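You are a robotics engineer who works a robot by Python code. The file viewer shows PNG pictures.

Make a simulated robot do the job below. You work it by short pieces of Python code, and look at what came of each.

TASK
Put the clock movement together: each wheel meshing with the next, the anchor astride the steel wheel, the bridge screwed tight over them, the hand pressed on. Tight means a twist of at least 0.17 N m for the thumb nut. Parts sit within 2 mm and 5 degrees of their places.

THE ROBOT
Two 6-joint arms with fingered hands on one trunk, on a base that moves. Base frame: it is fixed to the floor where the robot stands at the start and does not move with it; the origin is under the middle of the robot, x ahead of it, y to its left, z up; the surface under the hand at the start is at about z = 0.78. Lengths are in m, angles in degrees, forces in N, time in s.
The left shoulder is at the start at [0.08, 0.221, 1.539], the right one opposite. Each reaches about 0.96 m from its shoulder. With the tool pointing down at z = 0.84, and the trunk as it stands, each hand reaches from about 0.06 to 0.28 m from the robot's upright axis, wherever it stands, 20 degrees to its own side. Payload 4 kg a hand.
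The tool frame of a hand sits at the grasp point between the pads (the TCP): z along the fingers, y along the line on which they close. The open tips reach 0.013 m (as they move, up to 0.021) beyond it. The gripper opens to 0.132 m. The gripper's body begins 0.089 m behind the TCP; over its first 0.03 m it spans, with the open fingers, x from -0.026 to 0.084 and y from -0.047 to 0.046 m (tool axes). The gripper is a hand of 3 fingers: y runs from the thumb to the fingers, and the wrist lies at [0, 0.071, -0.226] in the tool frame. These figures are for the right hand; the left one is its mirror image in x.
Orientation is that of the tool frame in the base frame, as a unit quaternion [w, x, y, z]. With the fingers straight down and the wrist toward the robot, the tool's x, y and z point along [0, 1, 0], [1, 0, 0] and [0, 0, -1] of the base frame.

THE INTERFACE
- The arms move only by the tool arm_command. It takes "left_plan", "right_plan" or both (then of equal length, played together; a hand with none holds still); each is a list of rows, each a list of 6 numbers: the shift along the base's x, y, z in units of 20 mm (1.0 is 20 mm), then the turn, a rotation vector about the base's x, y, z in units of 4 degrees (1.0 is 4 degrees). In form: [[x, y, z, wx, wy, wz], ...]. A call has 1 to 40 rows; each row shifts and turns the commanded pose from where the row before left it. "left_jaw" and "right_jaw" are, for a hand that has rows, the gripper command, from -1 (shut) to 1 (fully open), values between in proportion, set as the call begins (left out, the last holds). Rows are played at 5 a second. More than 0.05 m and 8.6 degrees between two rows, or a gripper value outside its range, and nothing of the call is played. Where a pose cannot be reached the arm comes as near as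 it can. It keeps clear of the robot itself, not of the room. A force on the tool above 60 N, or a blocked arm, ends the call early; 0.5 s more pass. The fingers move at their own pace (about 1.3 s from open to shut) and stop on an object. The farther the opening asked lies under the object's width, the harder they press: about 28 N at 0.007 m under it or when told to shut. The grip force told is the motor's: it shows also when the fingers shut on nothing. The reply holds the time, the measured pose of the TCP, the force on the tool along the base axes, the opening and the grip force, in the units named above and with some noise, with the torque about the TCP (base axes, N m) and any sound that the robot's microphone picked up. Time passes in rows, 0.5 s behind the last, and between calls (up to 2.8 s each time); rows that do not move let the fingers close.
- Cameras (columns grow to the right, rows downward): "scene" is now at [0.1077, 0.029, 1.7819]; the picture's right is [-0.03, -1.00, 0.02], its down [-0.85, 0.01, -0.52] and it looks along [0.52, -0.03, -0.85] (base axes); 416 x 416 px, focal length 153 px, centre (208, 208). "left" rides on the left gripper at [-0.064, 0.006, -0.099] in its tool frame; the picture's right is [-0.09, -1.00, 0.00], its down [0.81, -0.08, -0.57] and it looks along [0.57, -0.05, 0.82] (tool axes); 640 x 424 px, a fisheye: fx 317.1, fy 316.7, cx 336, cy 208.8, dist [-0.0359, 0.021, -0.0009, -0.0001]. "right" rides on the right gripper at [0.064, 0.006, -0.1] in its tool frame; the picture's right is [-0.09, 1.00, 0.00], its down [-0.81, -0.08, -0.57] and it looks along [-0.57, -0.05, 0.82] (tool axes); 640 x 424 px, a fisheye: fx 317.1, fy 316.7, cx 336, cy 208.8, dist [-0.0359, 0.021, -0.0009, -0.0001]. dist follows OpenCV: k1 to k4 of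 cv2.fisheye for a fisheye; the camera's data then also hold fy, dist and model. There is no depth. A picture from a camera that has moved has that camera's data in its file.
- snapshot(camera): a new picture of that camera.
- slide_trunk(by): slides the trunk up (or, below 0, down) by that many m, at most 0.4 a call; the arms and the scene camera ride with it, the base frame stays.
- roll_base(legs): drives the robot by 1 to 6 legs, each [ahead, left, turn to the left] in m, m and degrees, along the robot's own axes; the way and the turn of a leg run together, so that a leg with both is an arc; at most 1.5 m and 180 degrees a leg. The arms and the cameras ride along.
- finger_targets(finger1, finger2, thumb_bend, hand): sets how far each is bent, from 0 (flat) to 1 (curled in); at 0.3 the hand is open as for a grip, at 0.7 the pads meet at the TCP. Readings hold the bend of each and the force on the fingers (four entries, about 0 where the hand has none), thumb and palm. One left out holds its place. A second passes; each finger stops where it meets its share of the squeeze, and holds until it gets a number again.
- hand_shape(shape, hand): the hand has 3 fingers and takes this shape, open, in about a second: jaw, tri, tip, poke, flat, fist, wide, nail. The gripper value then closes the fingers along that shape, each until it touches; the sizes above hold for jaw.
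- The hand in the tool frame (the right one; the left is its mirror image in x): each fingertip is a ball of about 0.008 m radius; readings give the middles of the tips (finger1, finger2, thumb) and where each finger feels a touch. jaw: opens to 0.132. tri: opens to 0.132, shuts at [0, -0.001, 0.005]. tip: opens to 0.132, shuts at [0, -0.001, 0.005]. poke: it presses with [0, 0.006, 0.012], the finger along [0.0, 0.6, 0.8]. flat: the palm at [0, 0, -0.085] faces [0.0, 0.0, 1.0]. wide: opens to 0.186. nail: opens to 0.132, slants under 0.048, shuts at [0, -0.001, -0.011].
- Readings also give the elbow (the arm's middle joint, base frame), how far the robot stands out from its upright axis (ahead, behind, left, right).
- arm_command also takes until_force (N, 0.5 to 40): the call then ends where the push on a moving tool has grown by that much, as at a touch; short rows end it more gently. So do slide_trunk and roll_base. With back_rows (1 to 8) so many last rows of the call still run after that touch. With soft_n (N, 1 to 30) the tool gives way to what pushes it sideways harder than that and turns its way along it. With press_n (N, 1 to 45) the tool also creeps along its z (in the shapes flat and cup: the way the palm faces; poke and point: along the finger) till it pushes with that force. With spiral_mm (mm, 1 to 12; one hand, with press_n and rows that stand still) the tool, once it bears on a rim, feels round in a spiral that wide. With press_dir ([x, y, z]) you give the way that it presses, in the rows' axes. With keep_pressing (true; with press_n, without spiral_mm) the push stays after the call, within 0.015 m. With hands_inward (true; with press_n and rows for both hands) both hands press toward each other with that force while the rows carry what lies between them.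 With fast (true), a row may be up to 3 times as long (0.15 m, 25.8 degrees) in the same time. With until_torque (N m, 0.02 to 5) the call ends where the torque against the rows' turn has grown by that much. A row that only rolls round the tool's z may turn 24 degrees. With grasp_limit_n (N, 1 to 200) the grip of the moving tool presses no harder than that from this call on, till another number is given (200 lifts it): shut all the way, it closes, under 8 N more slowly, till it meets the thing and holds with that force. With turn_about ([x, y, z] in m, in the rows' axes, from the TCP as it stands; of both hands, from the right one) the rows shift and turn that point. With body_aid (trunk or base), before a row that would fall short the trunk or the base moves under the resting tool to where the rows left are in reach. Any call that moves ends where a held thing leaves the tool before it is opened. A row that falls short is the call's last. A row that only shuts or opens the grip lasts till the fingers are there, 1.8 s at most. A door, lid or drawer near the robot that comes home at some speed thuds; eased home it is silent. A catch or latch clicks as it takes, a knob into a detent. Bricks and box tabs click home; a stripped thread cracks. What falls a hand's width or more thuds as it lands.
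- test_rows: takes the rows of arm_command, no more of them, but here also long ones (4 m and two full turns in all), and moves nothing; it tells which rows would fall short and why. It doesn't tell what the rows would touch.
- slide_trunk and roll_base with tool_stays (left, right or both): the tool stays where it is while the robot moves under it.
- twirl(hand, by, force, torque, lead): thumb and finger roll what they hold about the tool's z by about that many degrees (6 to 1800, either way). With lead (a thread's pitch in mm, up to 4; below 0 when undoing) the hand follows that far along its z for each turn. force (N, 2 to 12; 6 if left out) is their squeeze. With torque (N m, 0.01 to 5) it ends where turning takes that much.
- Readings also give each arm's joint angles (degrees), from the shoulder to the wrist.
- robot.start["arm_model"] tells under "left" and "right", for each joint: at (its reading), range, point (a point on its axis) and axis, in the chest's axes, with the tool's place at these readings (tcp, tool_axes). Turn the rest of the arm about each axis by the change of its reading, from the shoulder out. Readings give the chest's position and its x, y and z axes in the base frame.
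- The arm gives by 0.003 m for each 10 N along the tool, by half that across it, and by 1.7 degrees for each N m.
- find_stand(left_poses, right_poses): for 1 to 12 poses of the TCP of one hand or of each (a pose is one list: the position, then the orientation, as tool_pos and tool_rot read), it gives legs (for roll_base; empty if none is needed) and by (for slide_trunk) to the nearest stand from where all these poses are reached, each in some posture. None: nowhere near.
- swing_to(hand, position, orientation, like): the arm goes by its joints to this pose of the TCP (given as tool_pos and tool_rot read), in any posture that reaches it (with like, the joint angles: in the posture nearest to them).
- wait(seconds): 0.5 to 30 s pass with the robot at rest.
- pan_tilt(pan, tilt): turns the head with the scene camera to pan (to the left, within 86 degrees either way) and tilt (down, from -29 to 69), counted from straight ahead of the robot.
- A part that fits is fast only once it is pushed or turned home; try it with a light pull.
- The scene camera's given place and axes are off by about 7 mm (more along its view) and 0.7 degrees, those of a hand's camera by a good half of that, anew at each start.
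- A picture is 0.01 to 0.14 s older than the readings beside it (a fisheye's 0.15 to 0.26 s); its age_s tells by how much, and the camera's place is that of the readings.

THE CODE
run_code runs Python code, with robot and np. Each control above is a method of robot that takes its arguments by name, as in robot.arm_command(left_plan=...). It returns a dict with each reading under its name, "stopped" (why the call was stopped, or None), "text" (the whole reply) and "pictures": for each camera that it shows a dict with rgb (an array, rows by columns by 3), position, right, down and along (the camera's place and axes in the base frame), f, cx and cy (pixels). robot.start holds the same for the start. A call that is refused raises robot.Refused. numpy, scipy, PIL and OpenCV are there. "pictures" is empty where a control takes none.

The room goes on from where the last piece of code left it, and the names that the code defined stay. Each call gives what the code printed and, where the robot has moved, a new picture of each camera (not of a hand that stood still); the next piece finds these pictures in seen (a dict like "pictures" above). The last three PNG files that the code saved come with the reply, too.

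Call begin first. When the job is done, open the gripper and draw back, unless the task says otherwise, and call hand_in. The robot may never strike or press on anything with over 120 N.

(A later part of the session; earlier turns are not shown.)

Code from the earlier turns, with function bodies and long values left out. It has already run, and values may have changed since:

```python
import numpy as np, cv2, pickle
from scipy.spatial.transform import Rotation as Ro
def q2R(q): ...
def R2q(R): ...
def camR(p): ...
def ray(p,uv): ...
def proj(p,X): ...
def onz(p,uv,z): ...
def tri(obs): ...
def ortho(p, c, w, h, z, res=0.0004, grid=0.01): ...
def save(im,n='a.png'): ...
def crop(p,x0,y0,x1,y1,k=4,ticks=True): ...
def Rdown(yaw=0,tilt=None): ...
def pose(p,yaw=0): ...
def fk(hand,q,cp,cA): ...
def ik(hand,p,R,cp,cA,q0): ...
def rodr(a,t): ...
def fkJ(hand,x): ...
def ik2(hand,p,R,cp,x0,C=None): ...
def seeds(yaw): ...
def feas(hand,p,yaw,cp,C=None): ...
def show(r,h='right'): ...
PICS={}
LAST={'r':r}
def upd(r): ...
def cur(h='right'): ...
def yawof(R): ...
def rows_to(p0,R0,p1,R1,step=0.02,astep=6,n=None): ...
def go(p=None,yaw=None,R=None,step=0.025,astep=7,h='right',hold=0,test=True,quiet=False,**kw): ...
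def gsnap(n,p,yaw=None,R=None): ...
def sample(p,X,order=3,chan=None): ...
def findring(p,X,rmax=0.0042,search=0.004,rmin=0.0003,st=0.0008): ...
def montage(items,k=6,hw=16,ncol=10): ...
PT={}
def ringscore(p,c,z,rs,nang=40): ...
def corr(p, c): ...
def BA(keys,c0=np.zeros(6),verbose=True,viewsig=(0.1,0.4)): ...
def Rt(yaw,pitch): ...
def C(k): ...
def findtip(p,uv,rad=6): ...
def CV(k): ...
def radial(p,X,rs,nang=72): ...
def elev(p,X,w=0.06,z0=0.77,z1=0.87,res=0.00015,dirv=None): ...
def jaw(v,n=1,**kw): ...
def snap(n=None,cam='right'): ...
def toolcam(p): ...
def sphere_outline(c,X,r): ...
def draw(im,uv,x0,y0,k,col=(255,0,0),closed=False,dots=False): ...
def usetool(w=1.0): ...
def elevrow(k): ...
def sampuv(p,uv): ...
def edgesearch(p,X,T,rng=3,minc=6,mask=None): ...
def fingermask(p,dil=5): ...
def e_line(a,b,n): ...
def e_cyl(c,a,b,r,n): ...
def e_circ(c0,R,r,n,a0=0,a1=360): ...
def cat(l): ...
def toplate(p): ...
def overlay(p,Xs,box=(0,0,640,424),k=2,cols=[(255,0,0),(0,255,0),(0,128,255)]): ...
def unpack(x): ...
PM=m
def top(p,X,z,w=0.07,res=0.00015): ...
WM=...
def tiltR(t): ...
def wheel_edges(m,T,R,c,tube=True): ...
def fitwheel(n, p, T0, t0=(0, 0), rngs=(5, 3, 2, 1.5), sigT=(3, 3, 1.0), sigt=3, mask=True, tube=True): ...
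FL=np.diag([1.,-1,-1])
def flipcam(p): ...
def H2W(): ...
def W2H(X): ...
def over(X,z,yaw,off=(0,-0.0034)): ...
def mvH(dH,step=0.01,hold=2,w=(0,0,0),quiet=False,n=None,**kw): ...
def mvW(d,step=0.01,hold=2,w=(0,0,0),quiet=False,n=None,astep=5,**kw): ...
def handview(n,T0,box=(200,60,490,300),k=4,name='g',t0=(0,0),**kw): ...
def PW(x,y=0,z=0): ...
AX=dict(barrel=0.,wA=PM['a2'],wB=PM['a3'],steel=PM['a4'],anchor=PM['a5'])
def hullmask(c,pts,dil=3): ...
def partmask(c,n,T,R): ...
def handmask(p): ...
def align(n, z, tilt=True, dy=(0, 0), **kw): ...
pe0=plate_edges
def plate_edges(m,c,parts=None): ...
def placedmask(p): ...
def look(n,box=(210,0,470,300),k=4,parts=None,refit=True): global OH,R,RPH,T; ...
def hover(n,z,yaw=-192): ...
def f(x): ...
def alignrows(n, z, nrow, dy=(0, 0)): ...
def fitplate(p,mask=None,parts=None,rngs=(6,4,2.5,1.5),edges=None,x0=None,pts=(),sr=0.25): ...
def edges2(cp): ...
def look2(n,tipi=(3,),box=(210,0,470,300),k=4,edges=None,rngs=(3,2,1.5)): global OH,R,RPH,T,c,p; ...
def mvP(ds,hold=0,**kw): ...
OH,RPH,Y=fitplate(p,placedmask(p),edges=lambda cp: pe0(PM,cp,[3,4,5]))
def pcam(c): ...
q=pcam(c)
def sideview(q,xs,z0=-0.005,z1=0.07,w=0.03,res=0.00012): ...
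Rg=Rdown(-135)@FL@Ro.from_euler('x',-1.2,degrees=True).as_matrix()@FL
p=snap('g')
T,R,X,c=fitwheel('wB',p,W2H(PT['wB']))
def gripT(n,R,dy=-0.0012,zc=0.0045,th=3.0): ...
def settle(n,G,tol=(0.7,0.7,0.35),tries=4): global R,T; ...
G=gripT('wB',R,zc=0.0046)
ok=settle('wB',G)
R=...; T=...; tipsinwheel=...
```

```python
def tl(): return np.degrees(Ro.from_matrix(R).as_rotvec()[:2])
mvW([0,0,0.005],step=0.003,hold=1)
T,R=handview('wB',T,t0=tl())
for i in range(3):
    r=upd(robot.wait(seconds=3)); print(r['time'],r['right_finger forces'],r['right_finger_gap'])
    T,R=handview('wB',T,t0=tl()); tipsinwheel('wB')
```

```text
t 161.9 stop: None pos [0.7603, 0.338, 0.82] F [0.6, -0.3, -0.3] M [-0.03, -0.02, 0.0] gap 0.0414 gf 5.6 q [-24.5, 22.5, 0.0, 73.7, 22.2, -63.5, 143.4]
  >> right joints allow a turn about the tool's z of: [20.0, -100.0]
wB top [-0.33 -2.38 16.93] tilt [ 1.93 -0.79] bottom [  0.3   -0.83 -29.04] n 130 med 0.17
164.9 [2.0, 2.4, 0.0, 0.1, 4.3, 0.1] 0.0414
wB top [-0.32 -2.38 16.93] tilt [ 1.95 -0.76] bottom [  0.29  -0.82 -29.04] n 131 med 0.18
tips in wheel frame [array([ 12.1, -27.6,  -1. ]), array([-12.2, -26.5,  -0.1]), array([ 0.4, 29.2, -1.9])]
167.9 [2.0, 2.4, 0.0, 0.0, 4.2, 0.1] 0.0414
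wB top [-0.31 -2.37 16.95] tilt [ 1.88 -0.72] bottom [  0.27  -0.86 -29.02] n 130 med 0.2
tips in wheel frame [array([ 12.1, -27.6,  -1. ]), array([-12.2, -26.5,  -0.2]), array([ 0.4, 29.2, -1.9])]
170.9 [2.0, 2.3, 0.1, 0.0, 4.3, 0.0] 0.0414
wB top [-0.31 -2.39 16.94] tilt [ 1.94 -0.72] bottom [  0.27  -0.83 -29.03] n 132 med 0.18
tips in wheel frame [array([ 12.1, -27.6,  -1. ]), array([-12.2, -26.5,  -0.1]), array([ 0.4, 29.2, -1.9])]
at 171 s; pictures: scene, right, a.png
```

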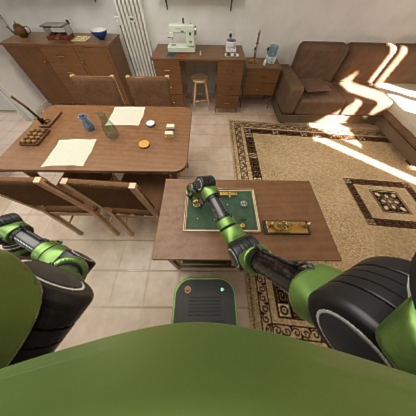

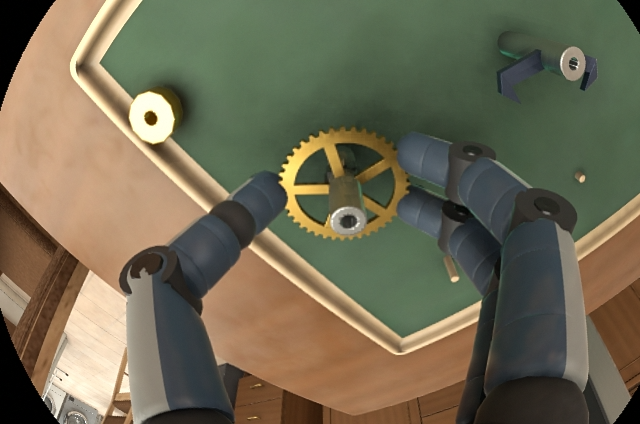

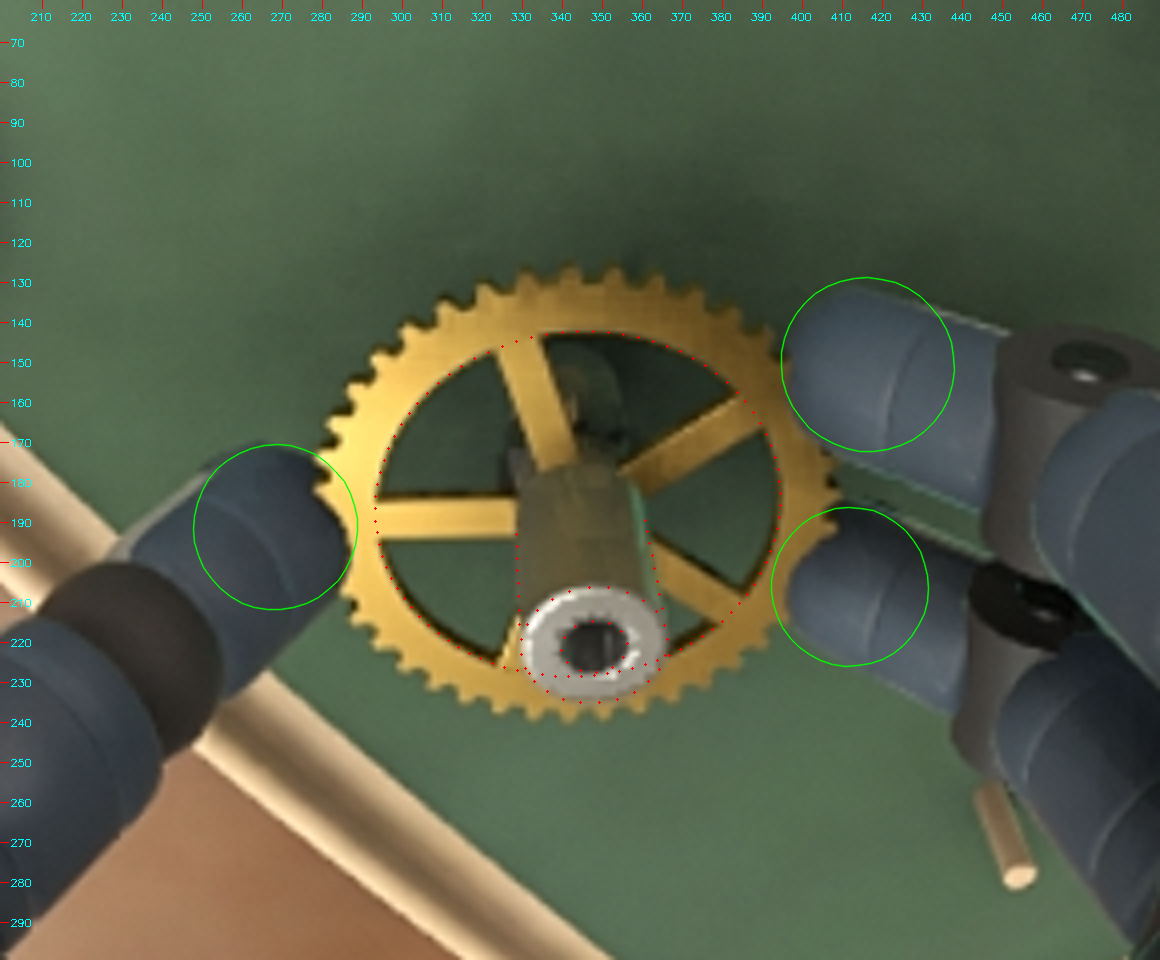

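```python
def smooth(p1,R1=None,vmax=0.012,wmax=3,hold=1,**kw):
    p0,R0=cur(); R1=R0 if R1 is None else R1
    d=np.array(p1)-p0; w=np.degrees(Ro.from_matrix(R1@R0.T).as_rotvec())
    n=int(max(4,np.ceil(1.35*np.linalg.norm(d)/vmax),np.ceil(1.35*np.linalg.norm(w)/wmax))); n=min(n,40-hold)
    t=(np.arange(n)+.5)/n; v=np.minimum(1,np.minimum(t,1-t)/0.26); v/=v.sum()
    rows=[list(map(float,np.r_[d*a/0.02,w*a/4])) for a in v]+[[0]*6]*hold
    tt=robot.test_rows(right_plan=rows)
    if 'every row is in reach' not in tt['text']: print(tt['text']); raise RuntimeError('short')
    r=upd(robot.arm_command(right_plan=rows,**kw)); show(r); return r
mvW([0,0,0.018],step=0.004,hold=0)
smooth(cur()[0]+[0,0,0.045])
T,R=handview('wB',T,t0=tl())
smooth([0.66,0.20,0.885],Rdown(-150))
T,R=handview('wB',T,t0=tl()); tipsinwheel('wB'); print(LAST['r']['right_finger forces'])
```

```text
t 172.2 stop: None pos [0.7601, 0.3387, 0.8366] F [-0.4, -0.1, -0.6] M [0.0, -0.01, 0.04] gap 0.0414 gf 4.6 q [-24.5, 22.7, 0.0, 76.5, 21.6, -66.1, 144.6]
  >> right joints allow a turn about the tool's z of: [20.0, -120.0]
t 173.7 stop: None pos [0.7593, 0.3386, 0.8827] F [0.3, 0.5, 0.6] M [0.04, 0.03, -0.01] gap 0.0414 gf 5.2 q [-24.6, 23.5, 0.0, 82.8, 20.7, -72.8, 147.4]
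  >> right joints allow a turn about the tool's z of: [20.0, -90.0]
wB top [-0.2  -2.4  17.05] tilt [ 1.92 -0.69] bottom [  0.35  -0.86 -28.92] n 127 med 0.19
t 178.1 stop: None pos [0.6604, 0.1998, 0.8854] F [0.7, -0.2, -0.2] M [0.04, 0.0, -0.02] gap 0.0414 gf 5.1 q [-10.3, 4.7, 0.0, 108.9, 19.7, -78.7, 150.9]
  >> right joints allow a turn about the tool's z of: [20.0, -70.0]
wB top [-0.23 -2.43 16.98] tilt [ 2.02 -0.77] bottom [  0.39  -0.81 -28.99] n 128 med 0.18
tips in wheel frame [array([ 12. , -27.6,  -1. ]), array([-12.3, -26.5,  -0.1]), array([ 0.3, 29.2, -2. ])]
[2.0, 2.3, 0.0, 0.1, 4.3, 0.0]
at 178 s; pictures: scene, right, a.png
```

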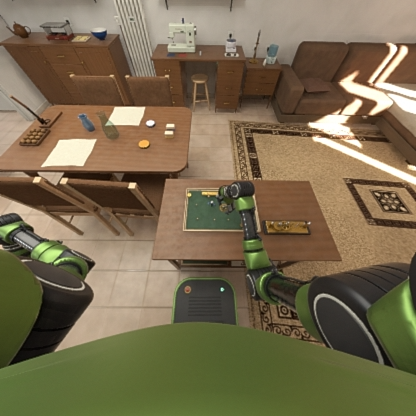

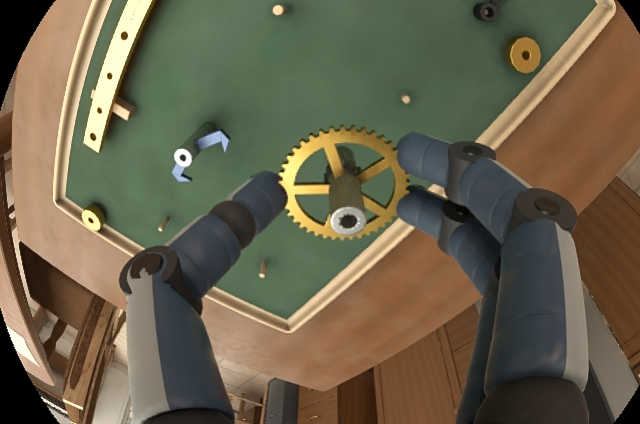

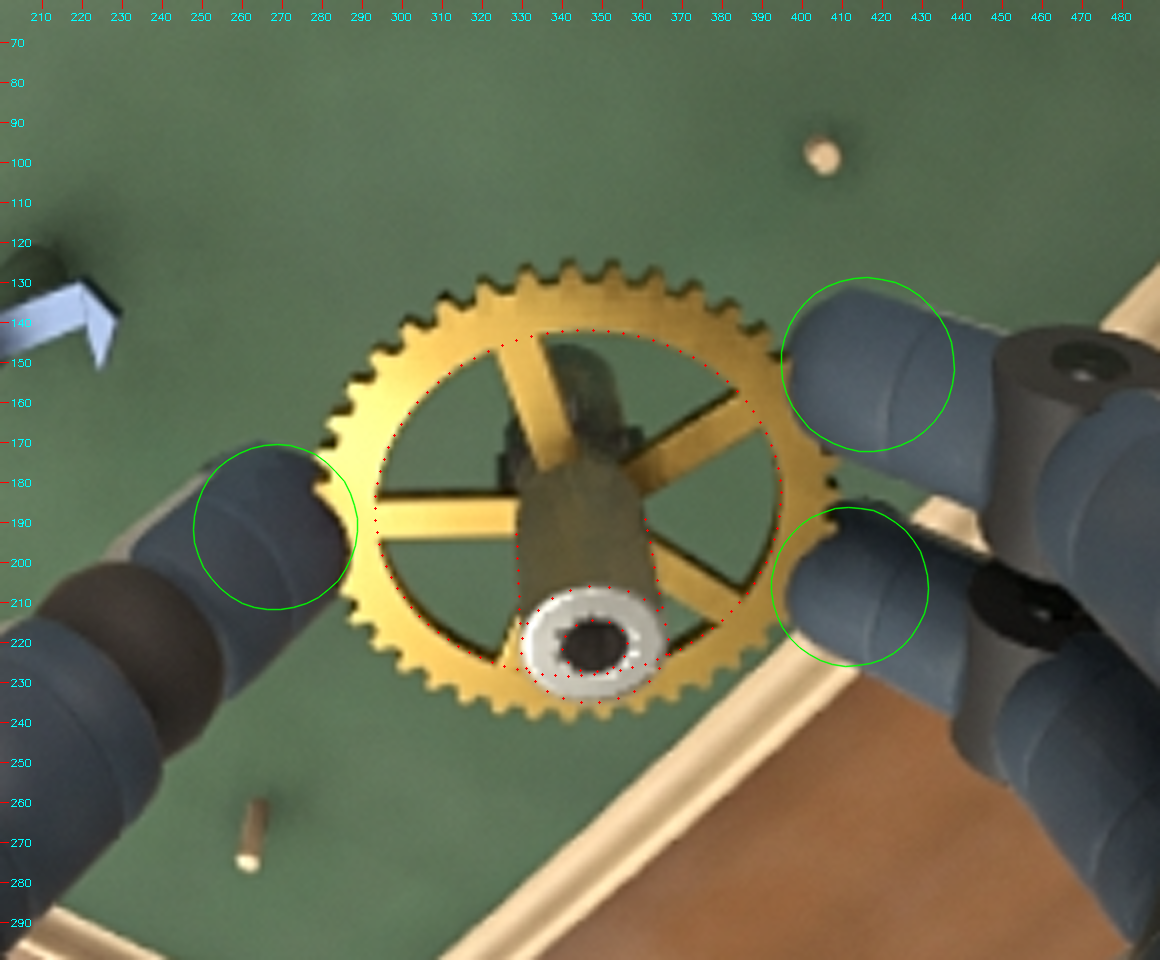

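```python
def levelR(yaw):
    # tool orientation with the held part upright
    w=np.cross(R[:,2],[0,0,1.]); return Rdown(yaw)@FL@Ro.from_rotvec(w).as_matrix()@FL
def hover(n,z,yaw=-192,**kw):
    Rw=levelR(yaw); B=T-R[:,2]*0.046; return smooth(PW(AX[n],0,z)-Rw@FL@B,Rw,**kw)
smooth([0.585,0.02,0.907],Rdown(-172))
T,R=handview('wB',T,t0=tl())
hover('wB',76)
def edgesN(free):
    def f(cp):
        L=[pe0(PM,cp,free)]
        for i in free:
            x=PM['a%d'%i]/1000; r_=PM['r%d'%i]/1000; az=np.degrees(np.arctan2(cp[1],cp[0]-x))
            L.append(e_circ(np.array([x,0,0]),np.eye(3),r_,8,az-60,az+60))
        return cat(L)
    return f
B,ax=look2('wB',tipi=(4,),edges=edgesN([3,4,5]))
```

```text
t 182.9 stop: None pos [0.5851, 0.0189, 0.9067] F [-0.2, 0.6, -0.1] M [0.0, -0.02, 0.01] gap 0.0414 gf 4.9 q [16.2, -0.7, 0.0, 119.0, 22.5, -84.0, 148.9]
  >> right joints allow a turn about the tool's z of: [20.0, -60.0]
wB top [-0.36 -2.45 16.74] tilt [ 2.1  -0.83] bottom [  0.3   -0.77 -29.23] n 126 med 0.21
t 187.9 stop: None pos [0.5101, -0.1556, 0.9035] F [-0.2, 0.2, -1.1] M [-0.01, 0.0, -0.02] gap 0.0414 gf 5.1 q [40.7, 6.9, 0.0, 109.7, 24.2, -86.8, 145.1]
  >> right joints allow a turn about the tool's z of: [20.0, -50.0]
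wB top [-0.33 -2.38 16.77] tilt [ 2.03 -0.93] bottom [  0.42  -0.75 -29.2 ] n 129 med 0.24
plate d [-0.22 -0.22 -0.02 -0.72 -0.92  0.41] sd [0.08 0.08 0.04 0.1  0.13 0.24] n 202 med 0.19 [ 0.18 -0.12]
bottom in plate frame [-0.32  1.2  76.89] lean deg [0.27 0.05]
at 188 s; pictures: scene, right, a.png
```

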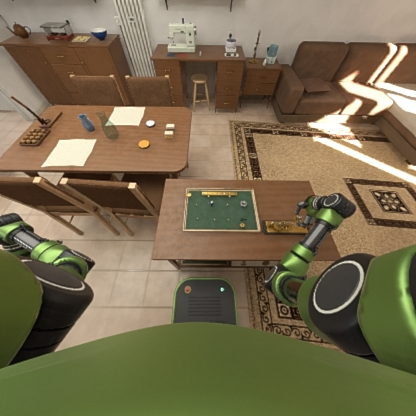

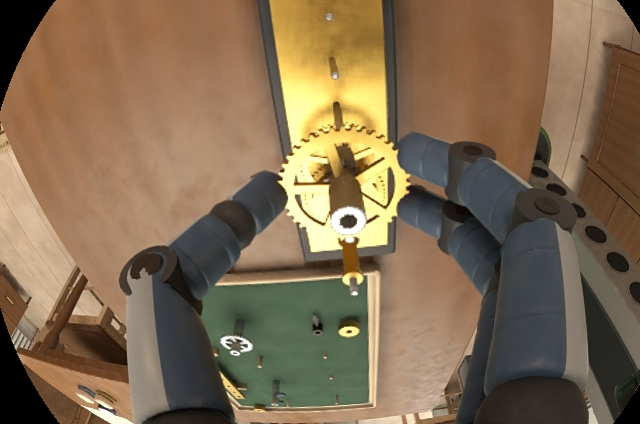

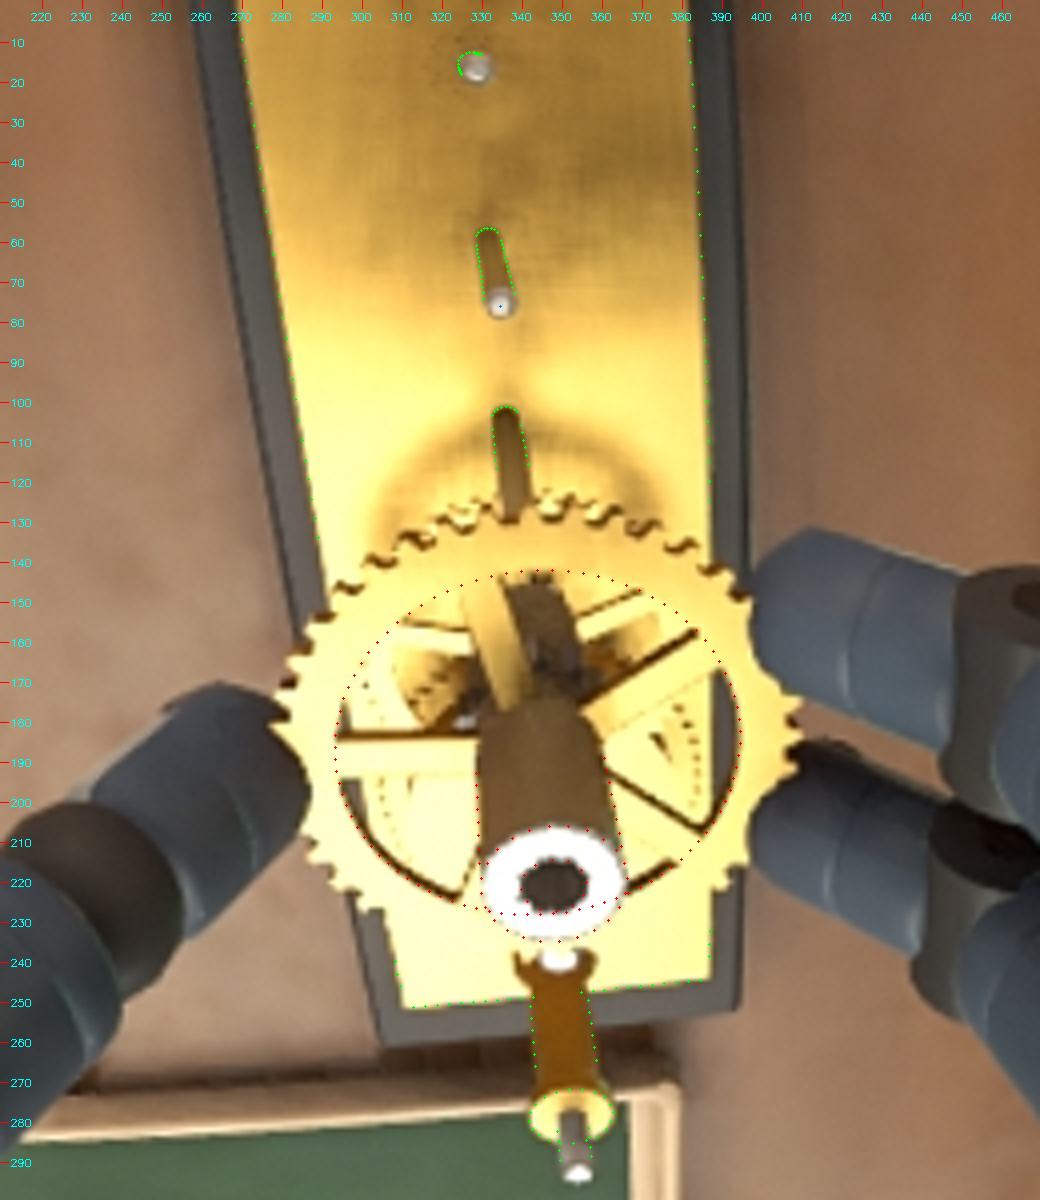

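```python
def approach(n,z,tipi,free,aim=(0.25,0),tol=0.4,tries=4):
    global B,ax
    for i in range(tries):
        align(n,z+(3 if i==0 else 0),dy=aim,step=0.004,tilt=(i==0 or np.degrees(np.hypot(*ax[:2]))>0.9),quiet=True)
        B,ax=look2(n,tipi=tipi,edges=edgesN(free))
        e=B[:2]-[AX[n],0]-np.array(aim)
        if i>0 and np.abs(e).max()<tol: return True
    return False
ok=approach('wB',55.5,(4,),[3,4,5]); print(ok)
```

```text
wB top [-0.26 -2.37 16.97] tilt [ 2.06 -1.16] bottom [  0.67  -0.72 -28.99] n 125 med 0.24
plate d [-0.24 -0.19  0.03  0.92 -0.34 -1.1 ] sd [0.08 0.07 0.04 0.07 0.09 0.21] n 201 med 0.25 [ 0.02 -0.08]
bottom in plate frame [ 0.76 -1.06 58.14] lean deg [-0.4   0.04]
wB top [-0.38 -2.37 16.79] tilt [ 2.02 -1.03] bottom [  0.45  -0.75 -29.17] n 128 med 0.29
plate d [-0.1   0.01  0.05 -1.02  0.41 -0.79] sd [0.08 0.08 0.04 0.08 0.09 0.24] n 191 med 0.24 [0.08 0.06]
bottom in plate frame [ 0.47 -0.25 55.57] lean deg [-0.48  0.22]
True
at 191 s; pictures: scene, right, a.png
```

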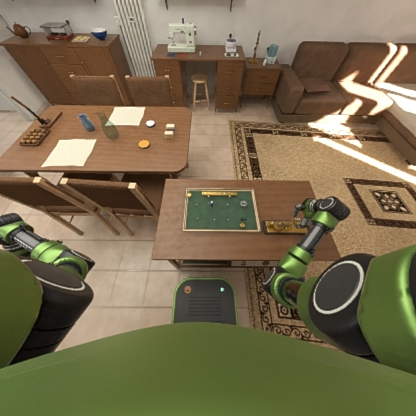

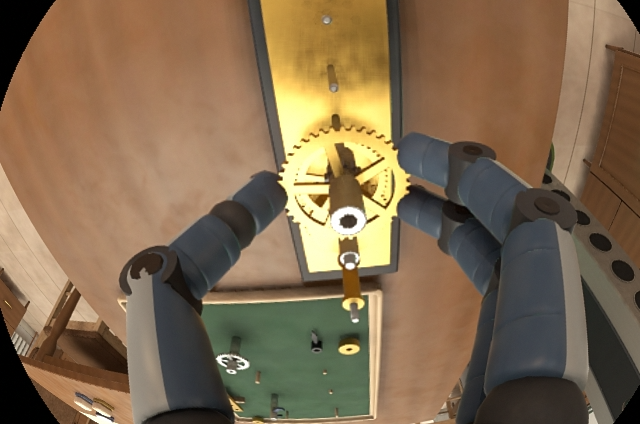

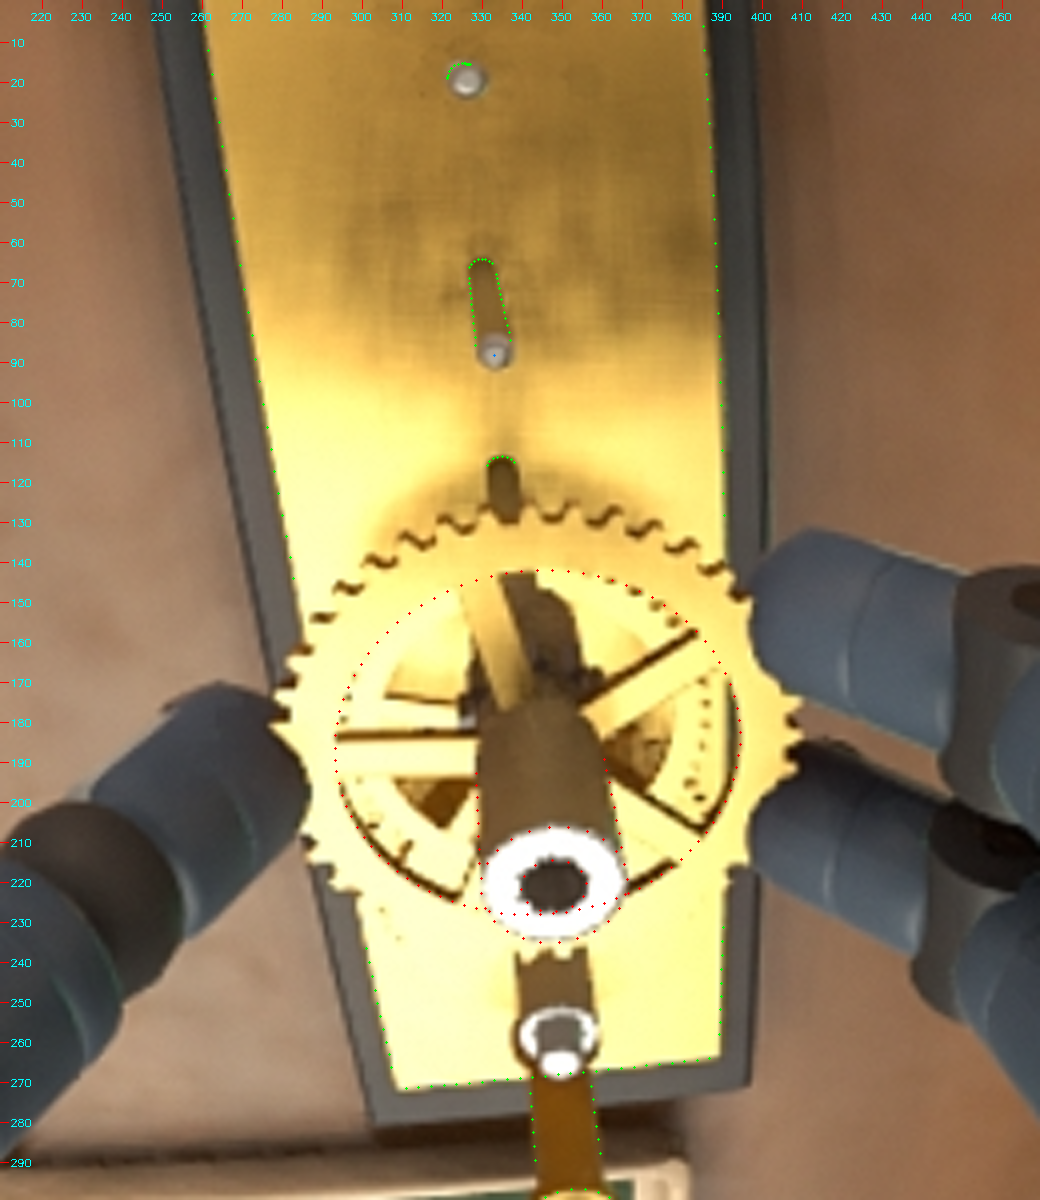

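```python
def feed(n,steps,tipi,free,lim=0.9):
    global B,ax
    for dz in steps:
        T1=T.copy(); B1=T-R[:,2]*0.046
        k=int(np.ceil(dz/(1.0 if dz<6 else 2.0)))
        r=mvP([(0,0,-dz/k)]*k,hold=1,until_force=2.5)
        B,ax=look2(n,tipi=tipi,edges=edgesN(free))
        sh=(T-R[:,2]*0.046-B1)*1000
        if r['stopped'] or abs(sh[2])>lim or np.abs(sh[:2]).max()>1.5: print('HALT',sh); return False
    return True
ok=feed('wB',[4.5,3,10],(4,),[3,4,5])
```

```text
t 192.3 stop: None pos [0.5085, -0.1554, 0.8765] F [0.6, -1.6, 0.7] M [0.0, 0.02, -0.02] gap 0.0414 gf 5.1 q [40.5, 5.3, 0.0, 107.0, 23.9, -82.6, 143.3]
  >> right joints allow a turn about the tool's z of: [20.0, -60.0]
[2.1, 2.3, 0.0, 0.1, 4.3, 0.1]
wB top [-1.11 -2.44 16.6 ] tilt [ 2.18 -2.52] bottom [  0.91  -0.69 -29.32] n 128 med 0.26
plate d [-0.21  0.28  0.06  1.14 -0.99 -0.5 ] sd [0.08 0.07 0.04 0.07 0.08 0.21] n 185 med 0.23 [0.09 0.04]
bottom in plate frame [-1.08 -0.28 50.69] lean deg [-2.23 -0.06]
t 193.4 stop: None pos [0.5091, -0.156, 0.8732] F [0.6, -0.4, -0.9] M [0.01, -0.02, -0.01] gap 0.0414 gf 5.2 q [40.5, 5.3, 0.0, 106.6, 23.9, -82.2, 143.0]
  >> right joints allow a turn about the tool's z of: [20.0, -60.0]
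[2.1, 2.4, 0.1, 0.1, 4.2, 0.0]
wB top [-0.52 -2.36 17.02] tilt [ 1.98 -1.62] bottom [  0.78  -0.77 -28.94] n 128 med 0.24
plate d [-0.19 -0.15  0.04 -0.17 -0.36 -0.39] sd [0.07 0.06 0.04 0.06 0.07 0.18] n 198 med 0.2 [ 0.04 -0.06]
bottom in plate frame [ 0.35 -0.28 47.68] lean deg [-0.9   0.17]
t 194.8 stop: None pos [0.5106, -0.1554, 0.8631] F [-0.6, -0.2, 0.9] M [-0.03, 0.0, 0.0] gap 0.0414 gf 5.1 q [40.4, 4.9, 0.0, 105.4, 24.0, -80.8, 142.5]
  >> right joints allow a turn about the tool's z of: [20.0, -60.0]
[2.4, 2.4, 0.0, 0.0, 4.1, 0.0]
wB top [-0.99 -2.41 16.97] tilt [ 1.76 -3.11] bottom [  1.51  -1.   -28.94] n 127 med 0.2
plate d [-0.15  0.22  0.07 -0.3   0.61 -2.18] sd [0.07 0.06 0.03 0.06 0.06 0.18] n 202 med 0.19 [0.04 0.11]
bottom in plate frame [ 0.5  -0.08 39.41] lean deg [-2.76  0.42]
at 195 s; pictures: scene, right, a.png
```

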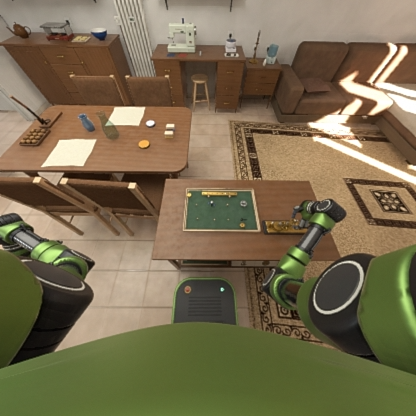

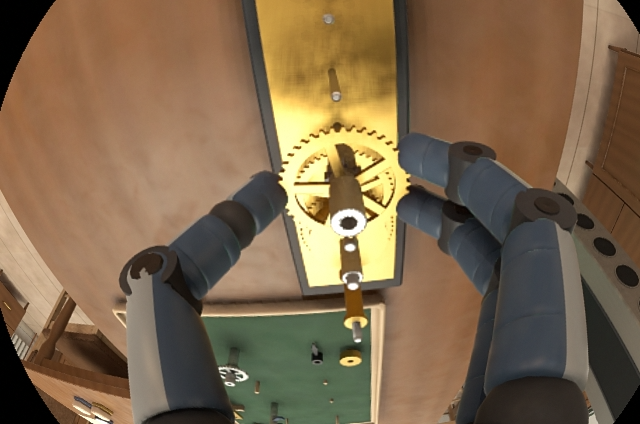

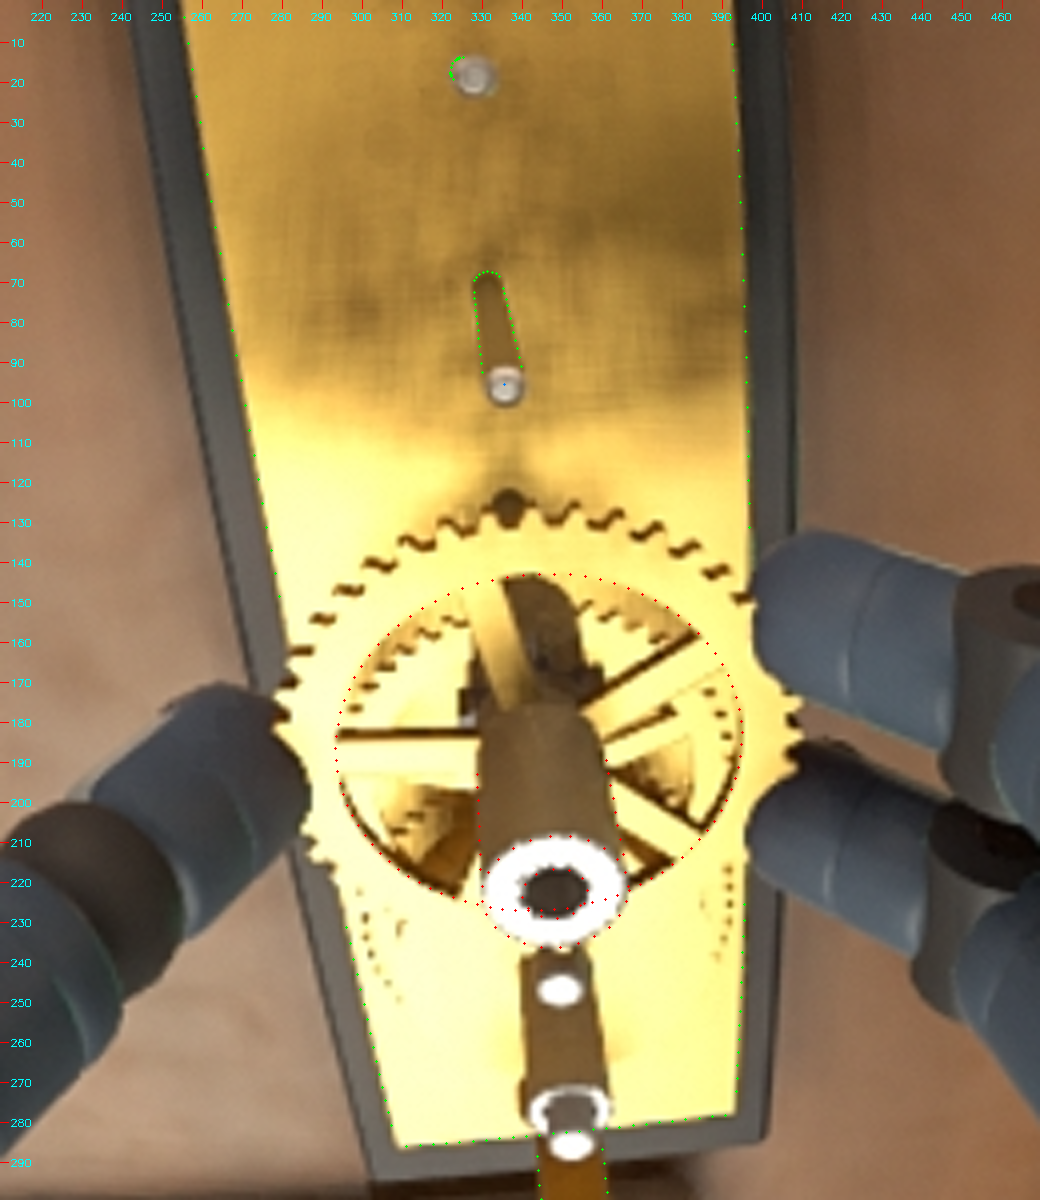

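```python
r=mvP([(0.5,0,-1),(0.5,0,-1)]+[(0,0,-2)]*5,hold=1,until_force=2.5)
B,ax=look2('wB',tipi=(4,),edges=edgesN([3,4,5]))
ok=feed('wB',[10,9],(4,),[3,4,5])
```

```text
t 196.8 stop: None pos [0.5104, -0.1561, 0.8515] F [0.1, 0.0, 0.8] M [0.0, -0.01, 0.01] gap 0.0414 gf 4.1 q [40.6, 4.6, 0.0, 103.7, 24.2, -79.0, 141.4]
  >> right joints allow a turn about the tool's z of: [20.0, -60.0]
[2.1, 2.4, 0.1, 0.0, 4.3, 0.0]
wB top [-0.43 -2.38 16.98] tilt [ 1.92 -1.33] bottom [  0.64  -0.84 -28.99] n 129 med 0.2
plate d [-0.19  0.01  0.05 -1.52  0.89 -0.69] sd [0.06 0.06 0.03 0.07 0.04 0.17] n 205 med 0.23 [0.05 0.04]
bottom in plate frame [ 1.46 -0.28 26.27] lean deg [-0.77  0.23]
t 198.2 stop: None pos [0.509, -0.1563, 0.8417] F [0.1, -0.2, -0.4] M [-0.01, -0.02, -0.02] gap 0.0414 gf 5.2 q [40.6, 4.2, 0.0, 102.5, 24.4, -77.5, 140.8]
  >> right joints allow a turn about the tool's z of: [20.0, -60.0]
[2.0, 2.4, 0.0, 0.0, 4.4, 0.0]
wB top [-0.49 -2.46 16.86] tilt [ 2.23 -1.42] bottom [  0.65  -0.67 -29.09] n 133 med 0.15
plate d [-0.21 -0.14 -0.01 -0.27 -0.21 -0.27] sd [0.06 0.05 0.03 0.06 0.03 0.13] n 210 med 0.22 [ 0.04 -0.05]
bottom in plate frame [ 0.63 -0.35 15.91] lean deg [-0.71 -0.1 ]
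t 199.6 stop: None pos [0.5092, -0.1559, 0.8317] F [0.1, 0.1, -1.7] M [-0.05, -0.04, 0.0] gap 0.0414 gf 5.4 q [40.5, 4.0, 0.0, 101.1, 24.5, -76.1, 140.2]
  >> right joints allow a turn about the tool's z of: [20.0, -70.0]
[2.1, 2.7, 0.0, 0.1, 4.4, 0.1]
wB top [-0.33 -2.43 16.94] tilt [ 2.04 -1.21] bottom [  0.65  -0.79 -29.02] n 129 med 0.17
plate d [-0.24 -0.11 -0.   -0.71 -0.28 -1.32] sd [0.05 0.05 0.03 0.06 0.03 0.12] n 203 med 0.24 [ 0.05 -0.04]
bottom in plate frame [ 0.67 -0.24  7.03] lean deg [-0.53  0.06]
at 200 s; pictures: scene, right, a.png
```

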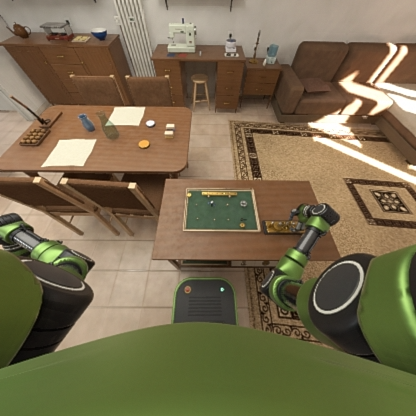

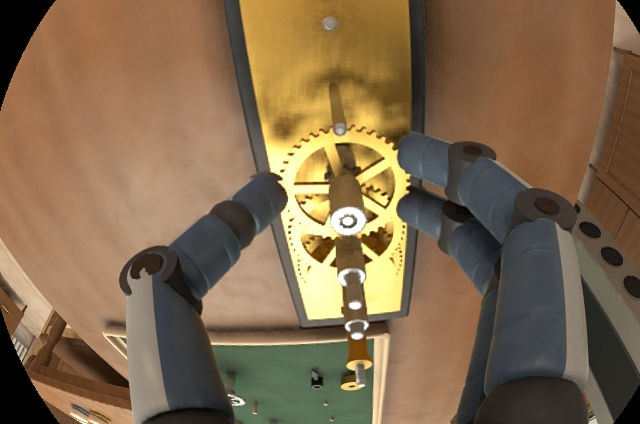

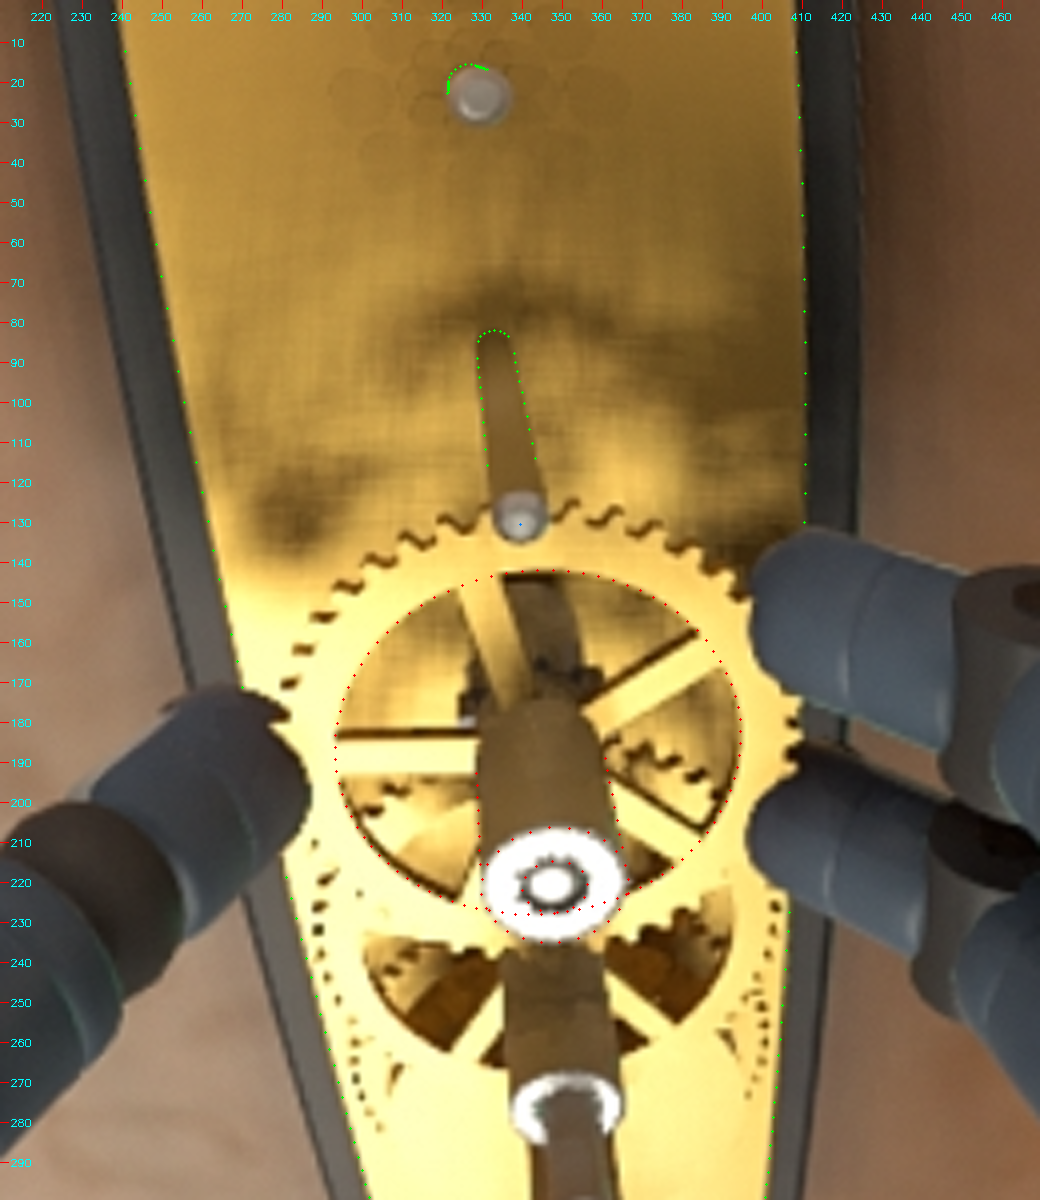

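```python
r=mvP([(0,0,-1.2,0),(0,0,-1,0),(0,0,-0.6,3),(0,0,-0.6,3),(0,0,-0.6,-3),(0,0,-0.6,-3),(0,0,-0.6,-3),(0,0,-0.6,3)],hold=1,until_force=2.5)
B,ax=look2('wB',tipi=(4,),edges=edgesN([4,5]))
```

```text
t 201.8 stop: None pos [0.5086, -0.1572, 0.8278] F [0.0, 0.2, 0.8] M [0.01, -0.02, -0.01] gap 0.0414 gf 5.0 q [40.7, 4.0, 0.0, 100.2, 24.8, -75.2, 139.7]
  >> right joints allow a turn about the tool's z of: [20.0, -70.0]
[2.2, 2.6, 0.1, 0.1, 4.6, 0.0]
wB top [-0.39 -2.38 17.44] tilt [ 1.88 -1.88] bottom [  1.12  -0.87 -28.52] n 126 med 0.22
plate d [-0.34 -0.15  0.37  0.7  -1.19  1.16] sd [0.05 0.04 0.03 0.06 0.03 0.11] n 203 med 0.26 [ 0.06 -0.03]
bottom in plate frame [1.03 0.29 1.13] lean deg [-1.08  0.06]
at 202 s; pictures: scene, right, a.png
```

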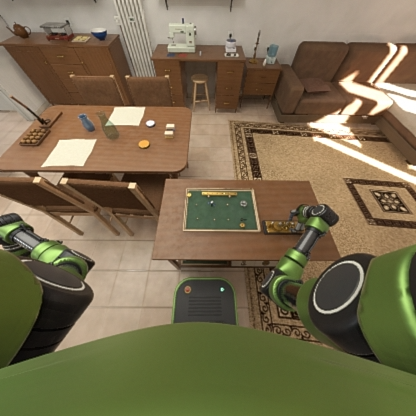

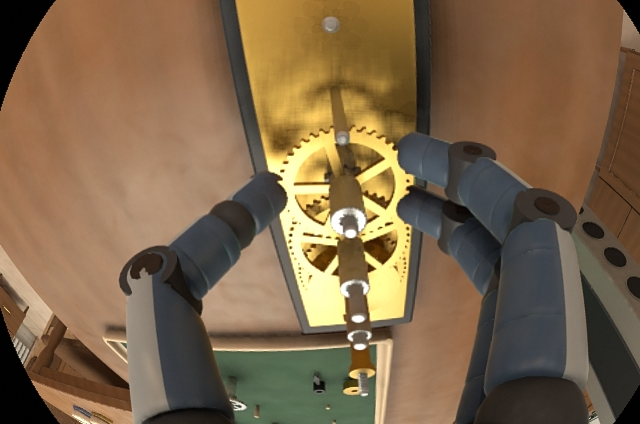

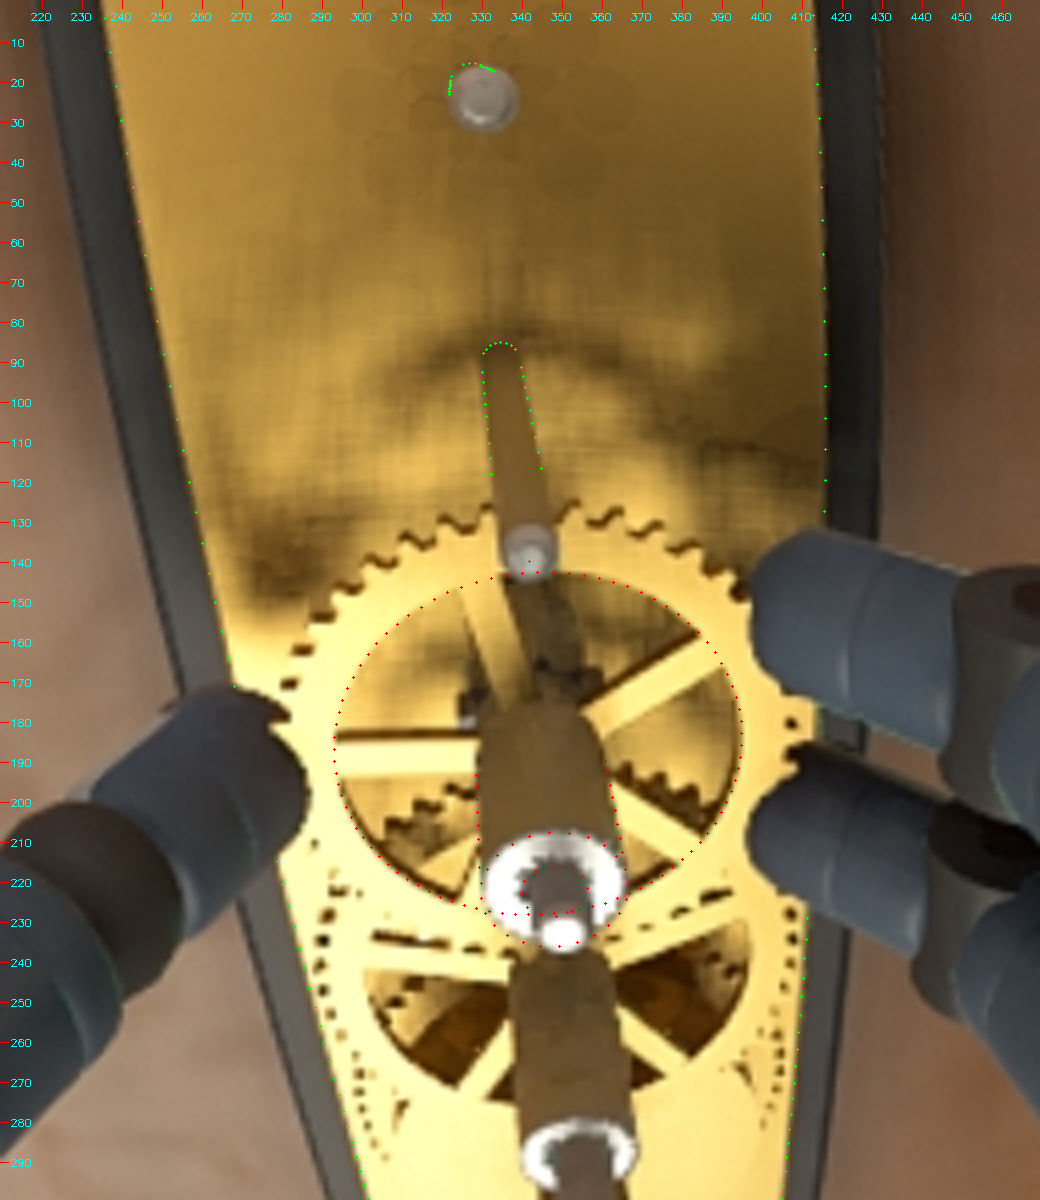

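```python
r=jaw(0.0,n=3); show(r)
mvW([0,0,0.025],step=0.008)
T=T-[0,0,0.026]
B,ax=look2('wB',tipi=(4,),edges=edgesN([4,5]),rngs=(5,3,2,1.5))
PLACED=['barrel','wA','wB']
```

```text
t 203.6 stop: None pos [0.5086, -0.1573, 0.8277] F [-0.2, 0.2, 0.1] M [0.0, 0.0, -0.05] gap 0.0646 gf 0.0 q [40.7, 4.0, 0.0, 100.2, 24.8, -75.3, 139.6]
  >> right joints allow a turn about the tool's z of: [20.0, -70.0]
t 204.9 stop: None pos [0.509, -0.1577, 0.8506] F [-0.1, -0.3, 0.2] M [-0.01, 0.0, -0.01] gap 0.0646 gf 0.1 q [40.7, 4.5, 0.0, 103.6, 24.4, -78.9, 141.4]
  >> right joints allow a turn about the tool's z of: [20.0, -60.0]
wB top [ 0.08 -1.54 -7.46] tilt [ 2.49 -0.93] bottom [  0.83   0.46 -53.41] n 135 med 0.18
plate d [-0.14 -0.16  0.14  1.05 -0.25 -0.5 ] sd [0.06 0.06 0.03 0.06 0.04 0.15] n 225 med 0.28 [ 0.01 -0.11]
bottom in plate frame [0.53 0.29 0.71] lean deg [-0.19 -0.45]
at 205 s; pictures: scene, right, a.png
```

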